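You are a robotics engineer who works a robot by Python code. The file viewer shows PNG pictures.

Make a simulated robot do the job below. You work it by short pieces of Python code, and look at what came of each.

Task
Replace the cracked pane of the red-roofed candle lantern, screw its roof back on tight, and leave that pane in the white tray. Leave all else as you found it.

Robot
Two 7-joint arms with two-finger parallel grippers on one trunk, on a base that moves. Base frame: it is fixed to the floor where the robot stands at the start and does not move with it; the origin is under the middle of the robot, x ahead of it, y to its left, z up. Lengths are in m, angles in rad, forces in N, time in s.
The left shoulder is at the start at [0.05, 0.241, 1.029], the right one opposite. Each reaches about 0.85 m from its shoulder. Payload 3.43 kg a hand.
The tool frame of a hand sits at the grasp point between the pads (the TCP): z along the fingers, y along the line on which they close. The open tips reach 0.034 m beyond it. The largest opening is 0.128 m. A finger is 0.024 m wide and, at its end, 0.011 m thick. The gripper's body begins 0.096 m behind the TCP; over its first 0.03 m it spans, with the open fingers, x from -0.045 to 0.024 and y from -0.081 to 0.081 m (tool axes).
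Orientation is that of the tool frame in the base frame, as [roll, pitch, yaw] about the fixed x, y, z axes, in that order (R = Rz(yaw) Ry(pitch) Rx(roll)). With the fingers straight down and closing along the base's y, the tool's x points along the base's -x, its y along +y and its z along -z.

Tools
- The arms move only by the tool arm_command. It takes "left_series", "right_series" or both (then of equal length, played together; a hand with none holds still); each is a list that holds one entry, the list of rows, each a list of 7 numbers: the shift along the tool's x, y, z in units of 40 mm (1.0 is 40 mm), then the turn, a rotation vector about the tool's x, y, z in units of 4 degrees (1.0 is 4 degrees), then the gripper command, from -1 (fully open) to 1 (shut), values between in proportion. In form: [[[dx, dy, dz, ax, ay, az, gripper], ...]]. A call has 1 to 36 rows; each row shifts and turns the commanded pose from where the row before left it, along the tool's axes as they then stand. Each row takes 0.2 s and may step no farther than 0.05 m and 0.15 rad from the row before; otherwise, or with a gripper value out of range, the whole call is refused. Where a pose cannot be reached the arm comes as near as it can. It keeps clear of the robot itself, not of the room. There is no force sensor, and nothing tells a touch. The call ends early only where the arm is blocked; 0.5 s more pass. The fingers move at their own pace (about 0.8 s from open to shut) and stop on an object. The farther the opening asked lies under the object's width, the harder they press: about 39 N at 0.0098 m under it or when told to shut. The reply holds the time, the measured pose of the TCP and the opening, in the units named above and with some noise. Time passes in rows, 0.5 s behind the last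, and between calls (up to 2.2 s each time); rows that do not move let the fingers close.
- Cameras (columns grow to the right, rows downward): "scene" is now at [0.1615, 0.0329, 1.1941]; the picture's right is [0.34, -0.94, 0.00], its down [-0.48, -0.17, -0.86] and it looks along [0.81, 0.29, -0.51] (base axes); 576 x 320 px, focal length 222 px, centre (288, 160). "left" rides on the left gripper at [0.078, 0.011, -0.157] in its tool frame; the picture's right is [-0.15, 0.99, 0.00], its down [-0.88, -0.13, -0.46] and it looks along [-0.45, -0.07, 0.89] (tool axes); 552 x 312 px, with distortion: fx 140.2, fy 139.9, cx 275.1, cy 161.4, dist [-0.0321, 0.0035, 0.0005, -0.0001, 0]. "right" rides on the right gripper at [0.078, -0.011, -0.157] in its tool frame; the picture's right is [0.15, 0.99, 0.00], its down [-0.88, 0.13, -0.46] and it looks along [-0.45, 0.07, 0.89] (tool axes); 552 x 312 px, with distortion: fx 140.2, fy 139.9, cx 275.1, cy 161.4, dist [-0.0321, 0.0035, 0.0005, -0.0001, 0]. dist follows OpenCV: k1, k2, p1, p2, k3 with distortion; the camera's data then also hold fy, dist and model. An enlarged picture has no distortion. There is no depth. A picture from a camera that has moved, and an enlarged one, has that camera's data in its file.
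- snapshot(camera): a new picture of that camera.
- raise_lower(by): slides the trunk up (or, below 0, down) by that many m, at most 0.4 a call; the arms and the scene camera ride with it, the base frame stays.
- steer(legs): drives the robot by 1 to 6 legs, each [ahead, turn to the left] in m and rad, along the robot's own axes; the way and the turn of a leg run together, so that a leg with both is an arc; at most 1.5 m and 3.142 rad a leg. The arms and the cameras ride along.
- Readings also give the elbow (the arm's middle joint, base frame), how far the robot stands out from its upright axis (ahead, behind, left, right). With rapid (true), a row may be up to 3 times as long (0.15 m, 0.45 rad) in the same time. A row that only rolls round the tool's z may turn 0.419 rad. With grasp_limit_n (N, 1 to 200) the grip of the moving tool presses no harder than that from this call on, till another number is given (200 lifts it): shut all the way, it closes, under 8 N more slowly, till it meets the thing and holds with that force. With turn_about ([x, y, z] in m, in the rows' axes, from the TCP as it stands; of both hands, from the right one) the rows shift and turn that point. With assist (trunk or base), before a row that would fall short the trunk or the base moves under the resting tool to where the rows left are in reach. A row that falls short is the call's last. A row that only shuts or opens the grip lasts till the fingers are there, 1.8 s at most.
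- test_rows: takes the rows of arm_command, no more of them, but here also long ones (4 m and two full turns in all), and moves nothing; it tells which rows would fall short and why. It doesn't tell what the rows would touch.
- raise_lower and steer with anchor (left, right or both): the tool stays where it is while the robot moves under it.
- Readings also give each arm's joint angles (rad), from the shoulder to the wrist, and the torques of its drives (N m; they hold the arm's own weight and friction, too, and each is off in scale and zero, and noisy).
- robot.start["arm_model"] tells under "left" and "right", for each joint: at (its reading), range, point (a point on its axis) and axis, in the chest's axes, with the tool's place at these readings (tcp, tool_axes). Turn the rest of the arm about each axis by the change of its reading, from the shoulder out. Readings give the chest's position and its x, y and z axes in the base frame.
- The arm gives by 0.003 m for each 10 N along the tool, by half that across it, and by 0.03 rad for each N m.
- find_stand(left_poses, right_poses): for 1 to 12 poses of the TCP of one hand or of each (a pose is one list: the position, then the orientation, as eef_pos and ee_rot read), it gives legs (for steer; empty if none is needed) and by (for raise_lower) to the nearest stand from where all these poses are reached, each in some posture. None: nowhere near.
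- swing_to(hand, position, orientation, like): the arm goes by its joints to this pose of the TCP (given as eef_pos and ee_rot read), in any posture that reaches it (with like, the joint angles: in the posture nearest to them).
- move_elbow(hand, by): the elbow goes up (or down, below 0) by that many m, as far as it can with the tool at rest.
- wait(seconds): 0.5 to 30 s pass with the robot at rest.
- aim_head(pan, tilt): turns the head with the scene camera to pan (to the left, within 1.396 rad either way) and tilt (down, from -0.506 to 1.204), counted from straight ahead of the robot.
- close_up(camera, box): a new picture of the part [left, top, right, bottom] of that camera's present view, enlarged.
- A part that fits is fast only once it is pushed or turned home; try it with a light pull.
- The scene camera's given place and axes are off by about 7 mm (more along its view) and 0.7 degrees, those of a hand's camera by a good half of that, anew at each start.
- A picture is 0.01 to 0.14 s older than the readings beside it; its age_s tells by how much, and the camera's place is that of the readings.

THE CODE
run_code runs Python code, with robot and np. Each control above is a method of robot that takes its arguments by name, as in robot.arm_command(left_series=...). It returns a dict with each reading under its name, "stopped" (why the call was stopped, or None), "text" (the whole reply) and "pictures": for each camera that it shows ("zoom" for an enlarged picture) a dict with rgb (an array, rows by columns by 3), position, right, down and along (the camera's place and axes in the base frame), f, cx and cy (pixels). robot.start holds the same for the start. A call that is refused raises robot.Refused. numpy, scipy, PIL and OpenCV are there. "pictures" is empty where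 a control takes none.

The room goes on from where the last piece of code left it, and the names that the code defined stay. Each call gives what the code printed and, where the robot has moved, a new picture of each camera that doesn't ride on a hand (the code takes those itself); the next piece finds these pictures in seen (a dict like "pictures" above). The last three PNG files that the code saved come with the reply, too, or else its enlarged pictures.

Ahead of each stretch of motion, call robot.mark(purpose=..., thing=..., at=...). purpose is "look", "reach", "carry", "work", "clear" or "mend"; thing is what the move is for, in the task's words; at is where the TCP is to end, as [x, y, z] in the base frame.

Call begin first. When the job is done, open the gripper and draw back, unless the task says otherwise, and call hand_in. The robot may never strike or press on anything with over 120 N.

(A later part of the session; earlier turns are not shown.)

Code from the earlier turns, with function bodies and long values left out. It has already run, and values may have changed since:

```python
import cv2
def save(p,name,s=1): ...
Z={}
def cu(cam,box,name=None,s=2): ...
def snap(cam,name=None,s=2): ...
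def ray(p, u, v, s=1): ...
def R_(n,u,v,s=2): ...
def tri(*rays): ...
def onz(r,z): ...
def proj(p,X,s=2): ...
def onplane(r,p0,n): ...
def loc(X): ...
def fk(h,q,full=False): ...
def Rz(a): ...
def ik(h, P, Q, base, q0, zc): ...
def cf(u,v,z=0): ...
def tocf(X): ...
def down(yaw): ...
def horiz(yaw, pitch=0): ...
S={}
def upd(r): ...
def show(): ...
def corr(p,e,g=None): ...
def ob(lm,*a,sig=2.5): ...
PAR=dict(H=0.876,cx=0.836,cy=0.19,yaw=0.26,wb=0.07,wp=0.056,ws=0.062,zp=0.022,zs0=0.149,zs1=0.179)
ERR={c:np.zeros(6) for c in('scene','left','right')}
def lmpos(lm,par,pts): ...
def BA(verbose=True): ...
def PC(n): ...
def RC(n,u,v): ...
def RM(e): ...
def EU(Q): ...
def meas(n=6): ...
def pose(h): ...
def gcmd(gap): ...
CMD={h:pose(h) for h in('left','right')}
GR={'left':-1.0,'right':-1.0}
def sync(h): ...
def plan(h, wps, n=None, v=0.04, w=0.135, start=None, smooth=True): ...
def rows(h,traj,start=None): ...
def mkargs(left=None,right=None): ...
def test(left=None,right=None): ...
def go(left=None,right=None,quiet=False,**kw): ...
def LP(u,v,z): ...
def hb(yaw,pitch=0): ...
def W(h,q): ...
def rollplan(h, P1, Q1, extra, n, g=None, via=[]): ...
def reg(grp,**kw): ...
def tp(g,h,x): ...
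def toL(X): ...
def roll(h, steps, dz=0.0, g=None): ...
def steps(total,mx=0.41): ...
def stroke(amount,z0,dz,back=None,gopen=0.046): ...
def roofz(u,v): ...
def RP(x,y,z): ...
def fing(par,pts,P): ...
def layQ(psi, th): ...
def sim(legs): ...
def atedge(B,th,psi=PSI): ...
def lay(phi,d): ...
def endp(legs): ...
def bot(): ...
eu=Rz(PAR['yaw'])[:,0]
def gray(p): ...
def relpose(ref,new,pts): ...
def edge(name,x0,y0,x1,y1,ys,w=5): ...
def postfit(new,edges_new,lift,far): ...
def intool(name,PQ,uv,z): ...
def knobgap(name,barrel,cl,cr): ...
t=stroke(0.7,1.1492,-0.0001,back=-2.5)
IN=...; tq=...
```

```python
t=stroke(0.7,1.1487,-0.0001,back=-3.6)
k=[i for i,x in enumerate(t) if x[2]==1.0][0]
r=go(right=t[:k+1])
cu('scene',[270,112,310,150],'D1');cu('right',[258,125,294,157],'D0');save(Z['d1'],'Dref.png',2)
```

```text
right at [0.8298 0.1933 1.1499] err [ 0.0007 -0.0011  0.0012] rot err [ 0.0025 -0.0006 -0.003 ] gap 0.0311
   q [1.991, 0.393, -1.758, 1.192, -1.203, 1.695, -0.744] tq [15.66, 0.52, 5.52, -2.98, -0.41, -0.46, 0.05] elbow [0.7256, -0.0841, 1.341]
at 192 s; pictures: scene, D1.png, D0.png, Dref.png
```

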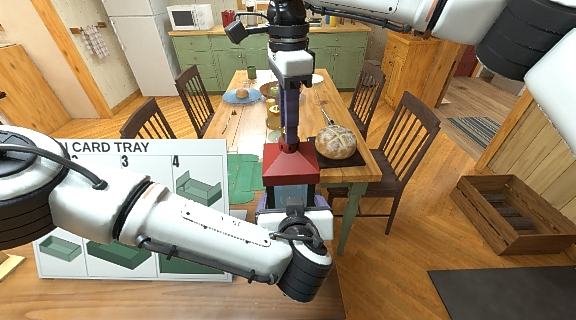

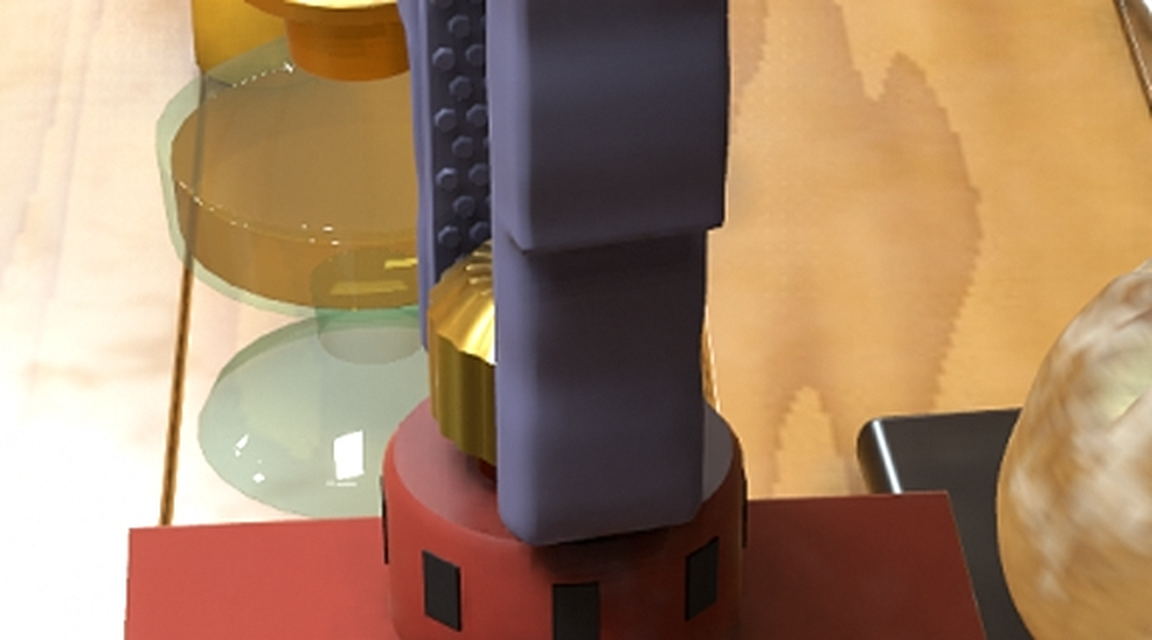

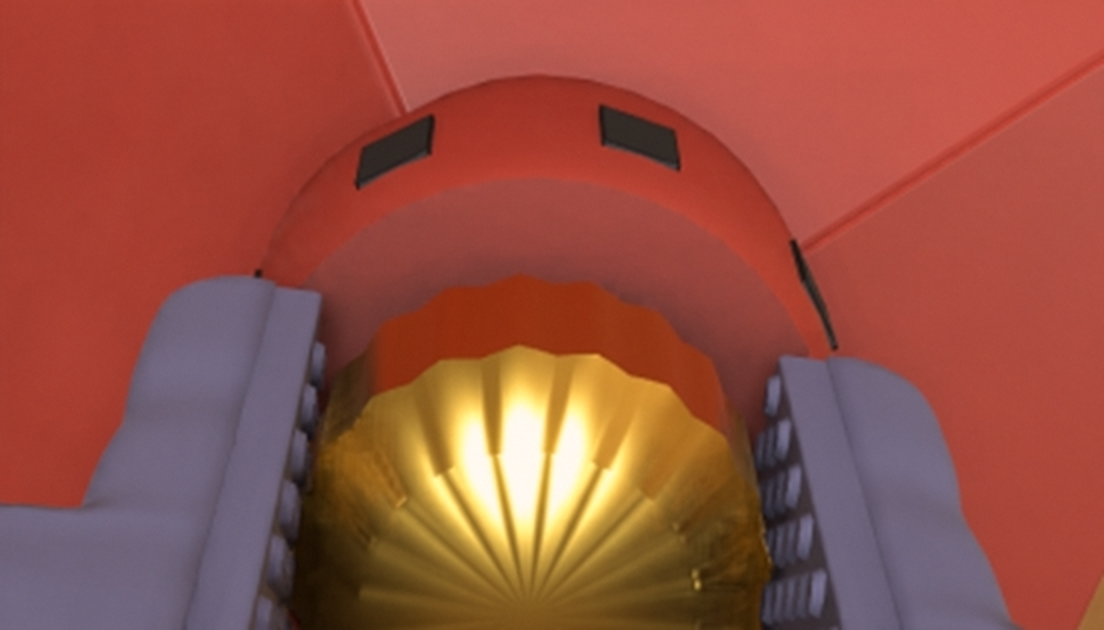

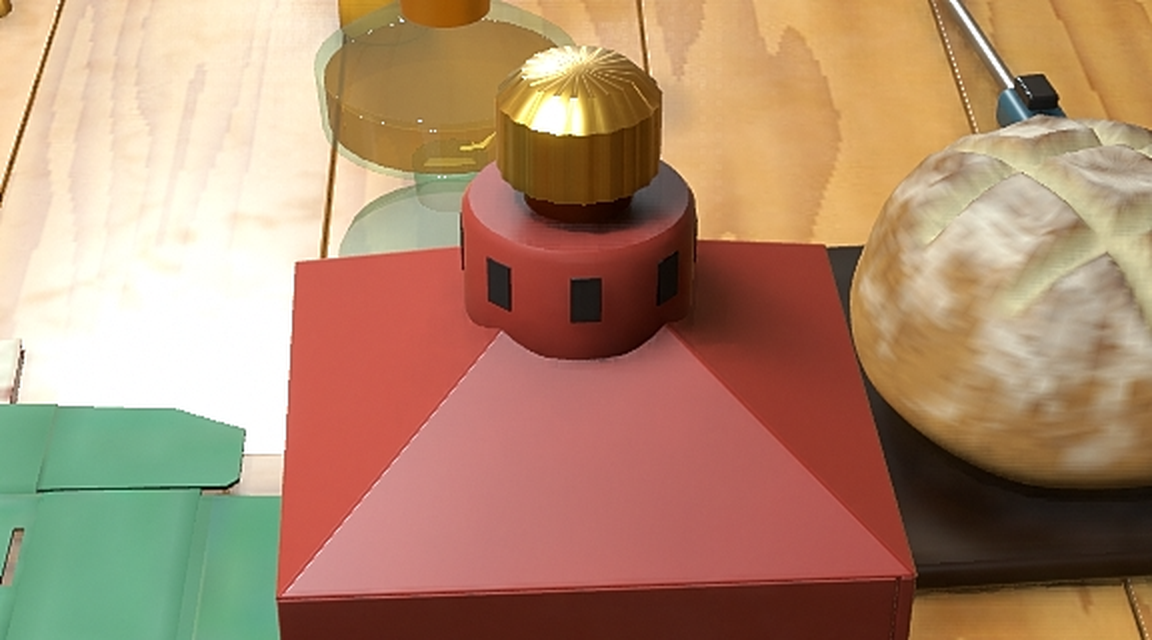

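```python
r=go(right=roll('right',[0.25,0.4,0.35],dz=-0.0002),quiet=True);IN+=1.0
tq=S['right_joint torques'][6];print(IN,S['right_joint torques'])
while tq<0.15 and S['right_joint angles'][6]<2.45:
    r=go(right=roll('right',[0.35],dz=-0.00007),quiet=True);IN+=0.35;tq=S['right_joint torques'][6];print(round(IN,2),S['right_joint torques'],S['left_joint torques'])
cu('right',[258,125,294,157],'C1');cu('scene',[270,112,310,150],'D1')
```

```text
right at [0.8298 0.1933 1.1497] err [ 0.0007 -0.0011  0.0012] rot err [-0.0003 -0.0005  0.001 ] gap 0.0311
24.74999999999999 [17.43, 0.1, 5.63, -2.98, -0.17, -0.11, 0.05]
right at [0.8298 0.1933 1.1497] err [ 0.0007 -0.0011  0.0013] rot err [-0.0006 -0.0018 -0.004 ] gap 0.0311
25.1 [17.56, 0.34, 5.57, -4.19, -0.31, -0.41, 0.08] [12.28, 1.09, 5.48, -0.89, -0.87, -0.6, -0.03]
right at [0.8309 0.1942 1.1486] err [ 0.0018 -0.0002  0.0002] rot err [-0.0012  0.0017  0.005 ] gap 0.0311
25.45 [17.22, 0.19, 5.71, -3.37, -0.05, -0.19, 0.28] [12.63, 1.71, 5.36, -0.57, -0.86, -0.42, -0.02]
at 194 s; pictures: scene, C1.png, D1.png
```

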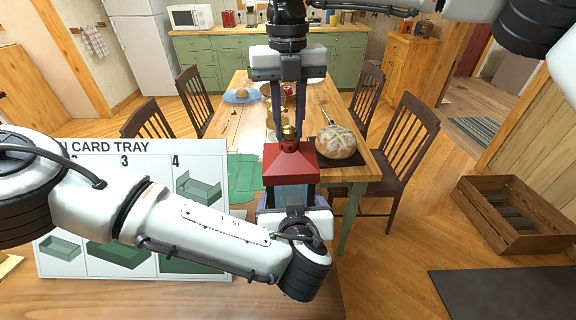

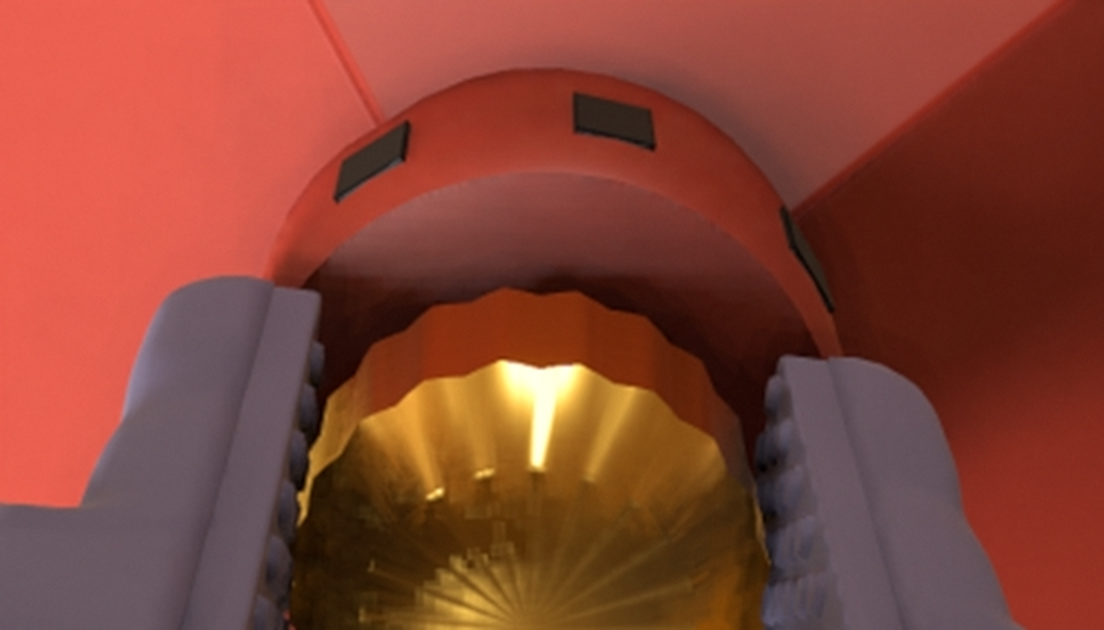

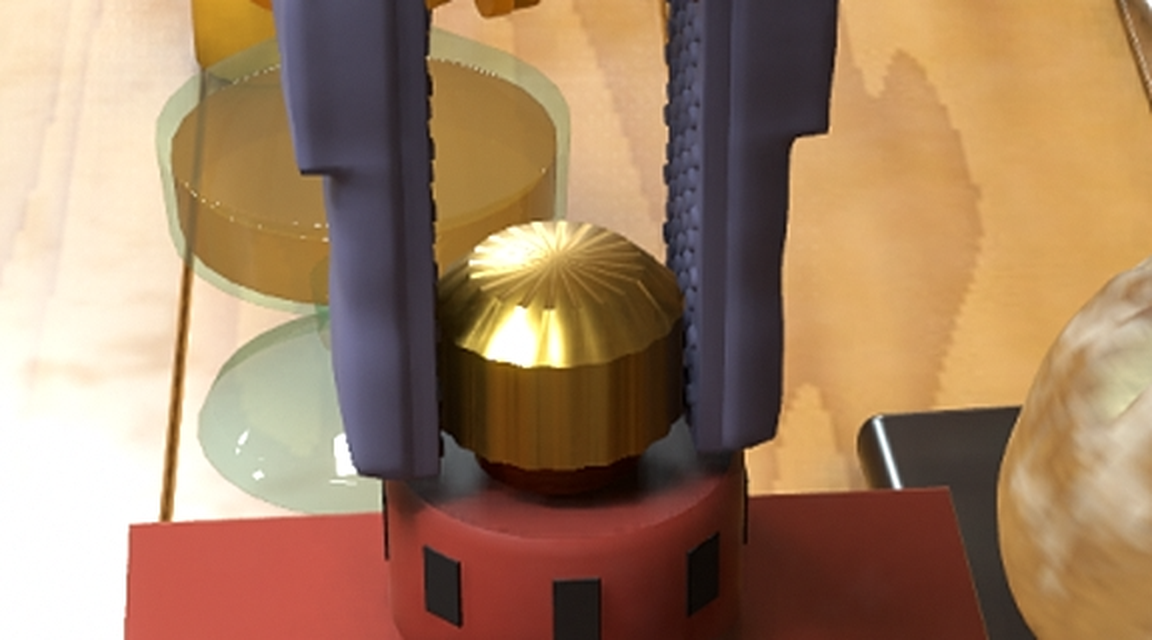

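```python
print(knobgap('D1',(557,470),(129,524),(949,487)))
def flute(name):
    # angle of the knob's flutes in the scene picture (shading profile across the barrel)
    return np.asarray(Z[name]['rgb']).astype(float)[200:215,225:335].mean((0,2))
r=go(right=roll('right',[0.12]),quiet=True);IN+=0.12;print(round(IN,2),S['right_joint torques'],S['left_joint torques'])
cu('right',[258,125,294,157],'C2');cu('scene',[270,112,310,150],'D2')
```

```text
(np.float64(0.23646697829723554), np.float64(0.0004881562259586303))
right at [0.8303 0.1941 1.1482] err [ 0.0012 -0.0003 -0.0002] rot err [-0.0004 -0.0011  0.004 ] gap 0.0309
25.57 [17.06, 0.01, 5.52, -3.18, 0.25, 0.07, 0.25] [12.43, 1.22, 5.29, -0.72, -0.85, -0.6, -0.01]
at 195 s; pictures: scene, C2.png, D2.png
```

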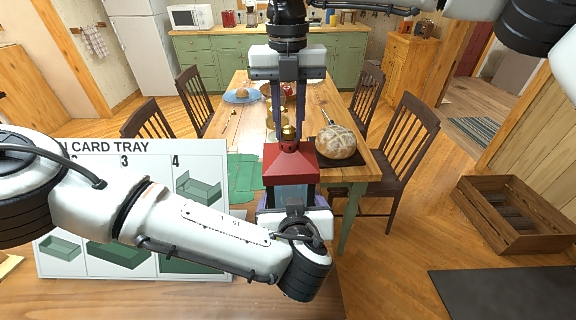

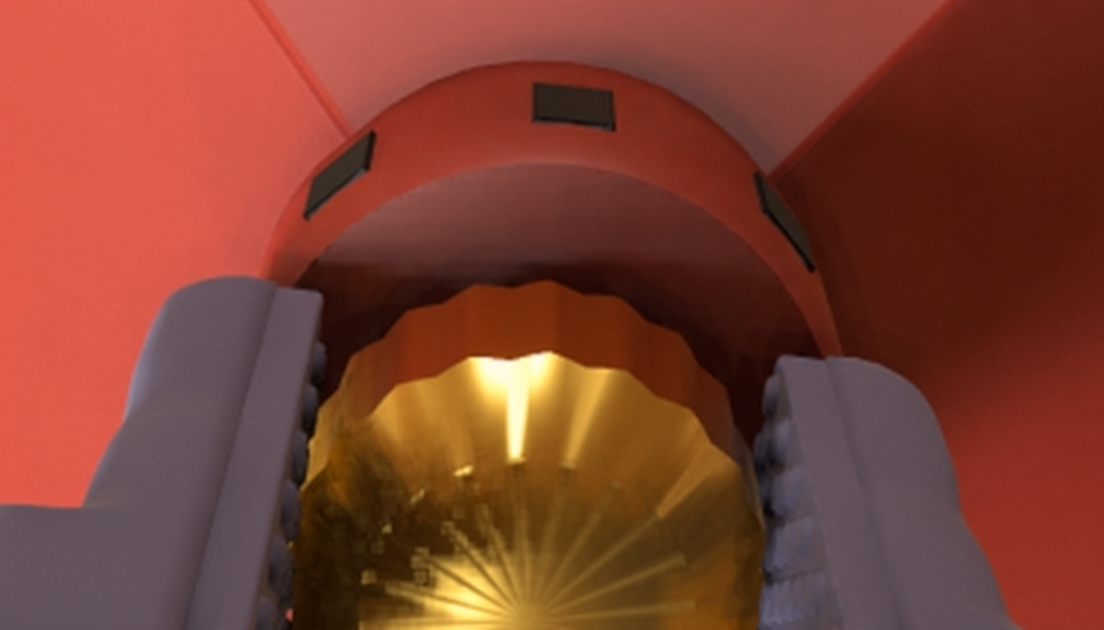

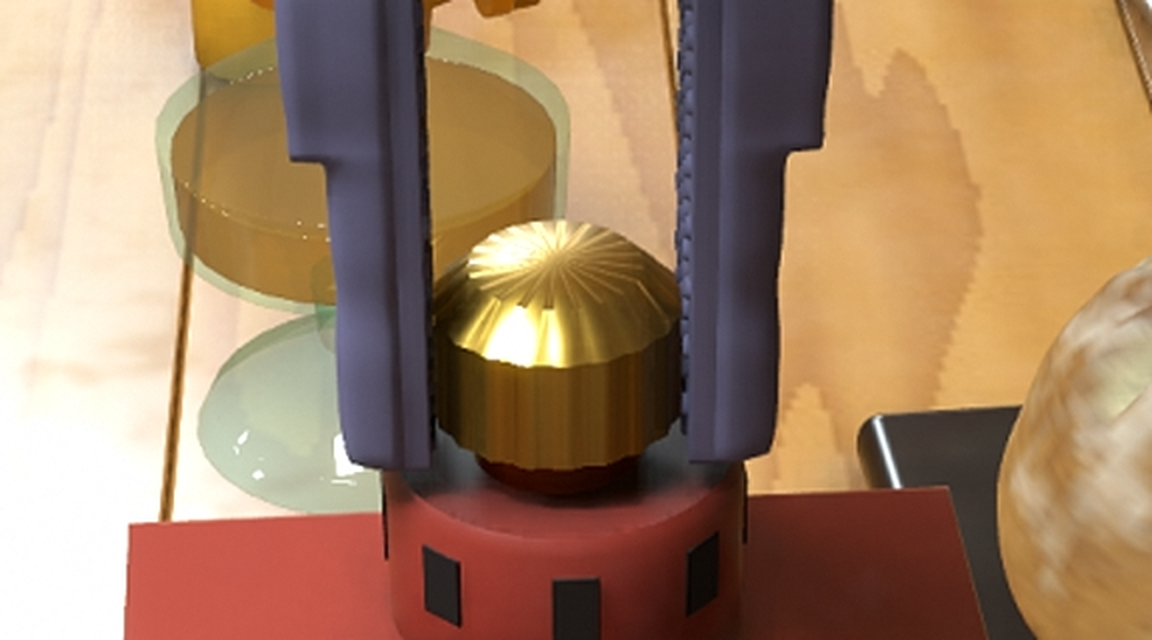

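```python
a=gray(Z['D1']).astype(np.float32);b_=gray(Z['D2']).astype(np.float32)
def shift(box):
    x0,y0,x1,y1=box;Wm=np.eye(2,3,dtype=np.float32)
    cc,Wm=cv2.findTransformECC(a[y0:y1,x0:x1].copy(),b_[y0:y1,x0:x1].copy(),Wm,cv2.MOTION_TRANSLATION,(3,100,1e-6),None,3);return round(cc,3),Wm[:,2]
print('flutes',shift((245,172,315,238)),'chimney windows',shift((200,268,370,318)),'top',shift((245,112,315,160)))
print('knob radius px',63)
```

```text
flutes (0.995, array([-0.2815, -0.1595], dtype=float32)) chimney windows (0.995, array([-0.2572, -0.1008], dtype=float32)) top (0.978, array([-0.184 , -0.3696], dtype=float32))
knob radius px 63
at 195 s; pictures: none, as the robot has not moved
```

```python
P,Q=CMD['right'];Pl,Ql=CMD['left']
tr=[(P,Q,gcmd(0.07))]*2;GR['right']=gcmd(0.07)
tr+=plan('right',[(P+[0,0,0.06],Q,gcmd(0.09)),(cf(0.14,-0.09,1.24),Q,-1.0)],n=9)
tl=[(Pl,Ql,gcmd(0.105))]*2+[(Pl,Ql,-1.0)]*2;GR['left']=-1.0
tl+=plan('left',[(Pl-Ql[:,2]*0.06,Ql,-1.0),(cf(0.075,0.105,1.065),hb(0.23,0.85),-1.0)],n=7)
tx=robot.test_rows(**mkargs(left=tl,right=tr))['text'];print(tx)
if 'every row' in tx:
    robot.mark(purpose='clear',thing='red-roofed candle lantern',at=[float(x) for x in tr[-1][0]])
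    r=go(left=tl,right=tr)
    cu('scene',[235,112,345,232],'E1');snap('left','E2');cu('scene',[0,170,110,290],'E3')
```

```text
every row is in reach
Traceback (most recent call last):
  File "code82", line 10, in <module>
    r=go(left=tl,right=tr)
  File "code13", line 40, in go
    r=upd(robot.arm_command(**mkargs(left,right),**kw))
          ~~~~~~~~~~~~~~~~~^^^^^^^^^^^^^^^^^^^^^^^^^^^
Refused: row 10 steps farther than a row can; nothing moved
at 195 s; pictures: scene
```

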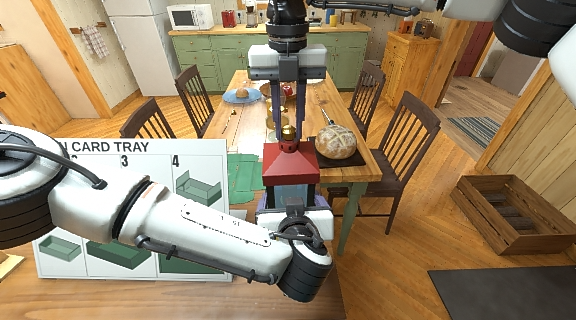

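```python
GR['right']=gcmd(0.07);GR['left']=-1.0
tr=[(P,Q,gcmd(0.07))]*2+plan('right',[(P+[0,0,0.06],Q,gcmd(0.09)),(cf(0.14,-0.09,1.24),Q,-1.0)],n=11)
tl=[(Pl,Ql,gcmd(0.105))]*2+[(Pl,Ql,-1.0)]*2+plan('left',[(Pl-Ql[:,2]*0.06,Ql,-1.0),(cf(0.075,0.105,1.065),hb(0.23,0.85),-1.0)],n=9)
test(left=tl,right=tr)
robot.mark(purpose='clear',thing='red-roofed candle lantern',at=[float(x) for x in tr[-1][0]])
r=go(left=tl,right=tr)
snap('left','E2');cu('left',[200,60,340,170],'E1');snap('right','E3')
```

```text
left_series 13 max step 0.020772077374897373 0.06910780416371347
right_series 13 max step 0.04722803966497872 1.5228117239401125e-16
every row is in reach
left at [0.6384 0.1597 1.0647] err [ 0.0005  0.0011 -0.0003] rot err [-0.0016 -0.0016  0.0009] gap 0.1278
   q [1.794, -0.038, -1.632, 2.138, 1.049, -1.653, 1.941] tq [10.9, 1.45, 5.8, -1.26, -0.62, -0.37, -0.06] elbow [0.4985, 0.4216, 1.2917]
right at [ 0.7436 -0.0173  1.2391] err [ 0.0006  0.0008 -0.0009] rot err [ 0.005  -0.0072 -0.006 ] gap 0.1261
   q [2.51, 0.991, -1.918, 1.817, -0.979, 1.881, 1.126] tq [8.55, -5.46, 4.79, -3.34, 0.16, 0.03, -0.05] elbow [0.6554, -0.2847, 1.3738]
at 198 s; pictures: scene, E2.png, E1.png, E3.png
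```

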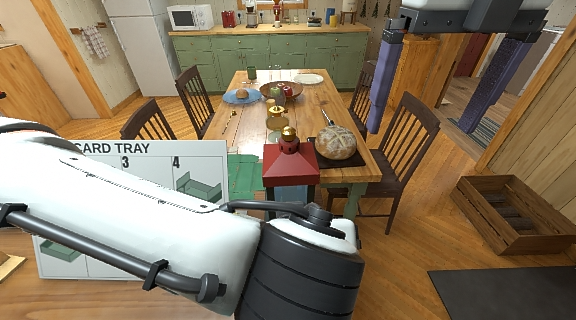

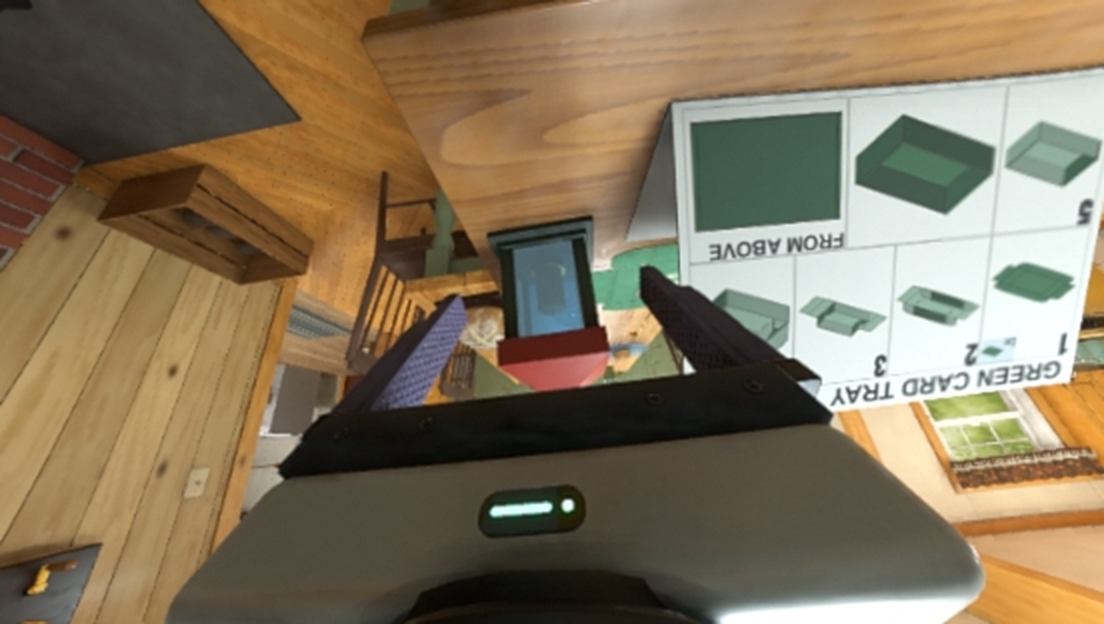

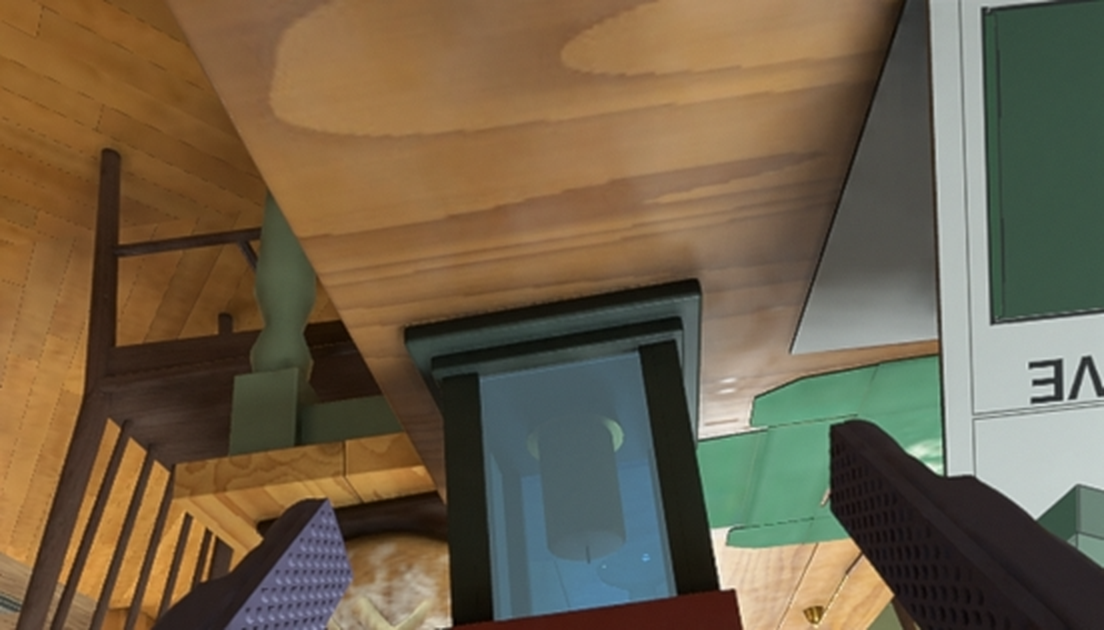

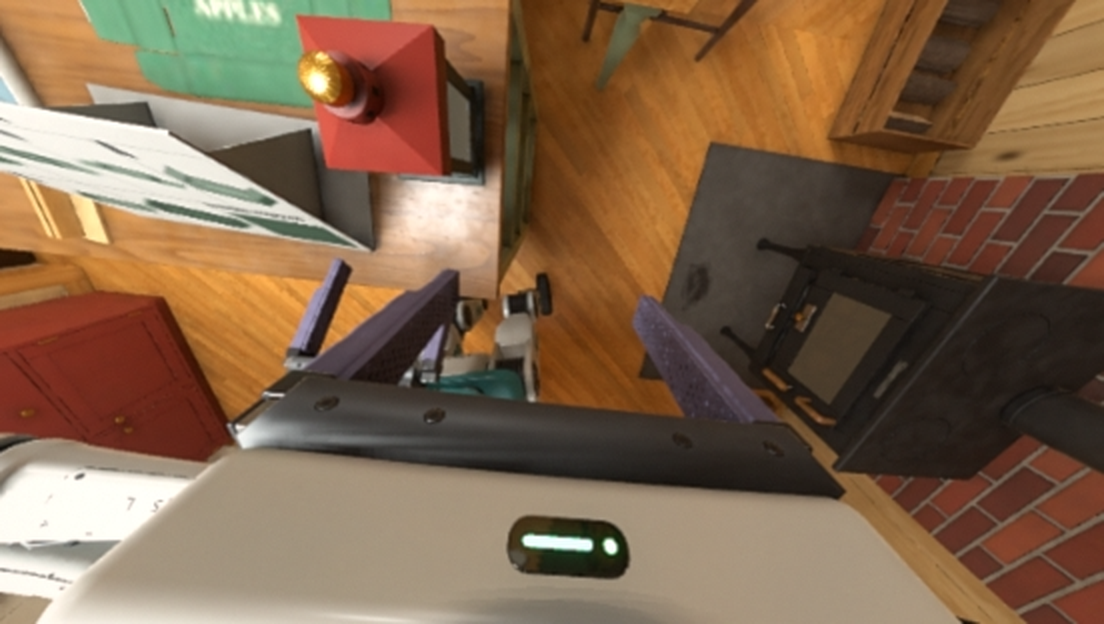

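```python
cu('scene',[235,115,345,205],'F1')
c=corr(Z['E1'],ERR['left'])
print('base corners now',toL(onz(ray(c,405,327,2),PAR['H'])),toL(onz(ray(c,700,279,2),PAR['H'])),'expected half-width',PAR['wb'])
print('skirt bottom',toL(onplane(ray(c,737,590,2),LP(-PAR['ws'],0,0),eu)),'at start',PAR['zs0'])
cu('right',[0,10,90,130],'F2')
```

```text
base corners now [-0.0686 -0.0683  0.    ] [-0.0674  0.0708  0.    ] expected half-width 0.06948275896209324
skirt bottom [-0.0618  0.0624  0.15  ] at start 0.14874867965794827
at 198 s; pictures: F1.png, F2.png
```

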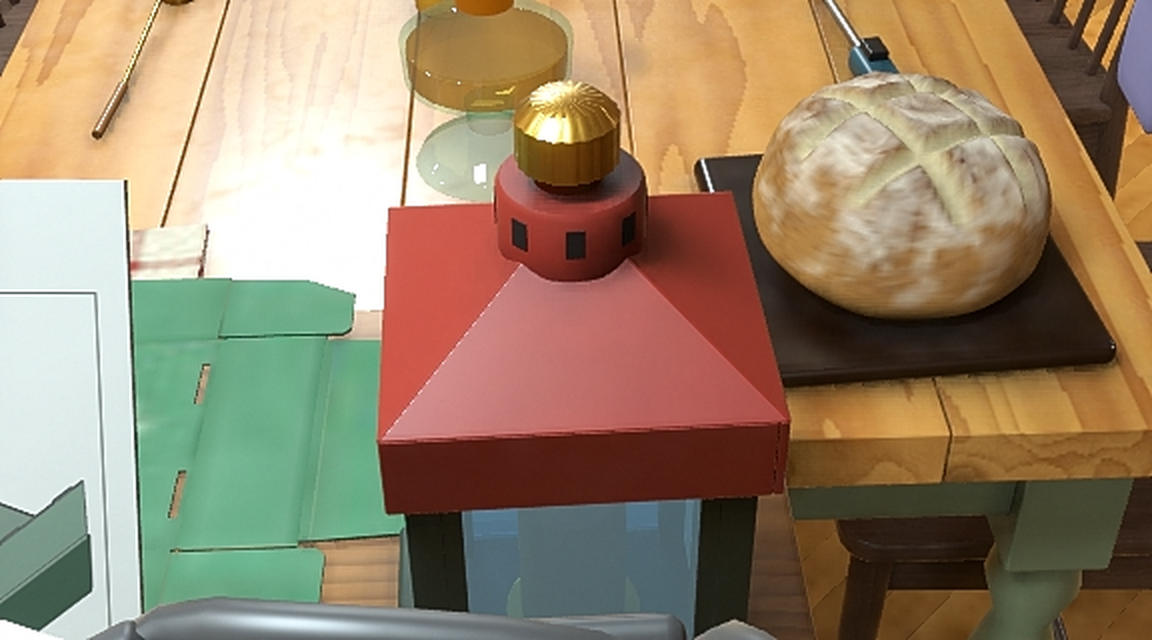

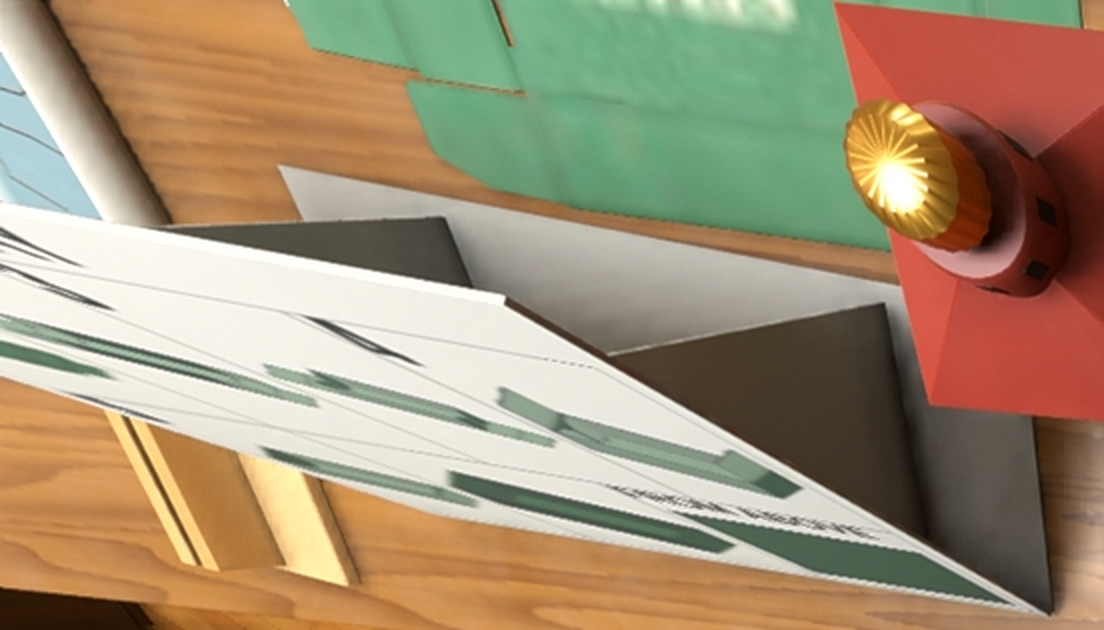

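Request:
hand_in()

```text
Handed in.
```

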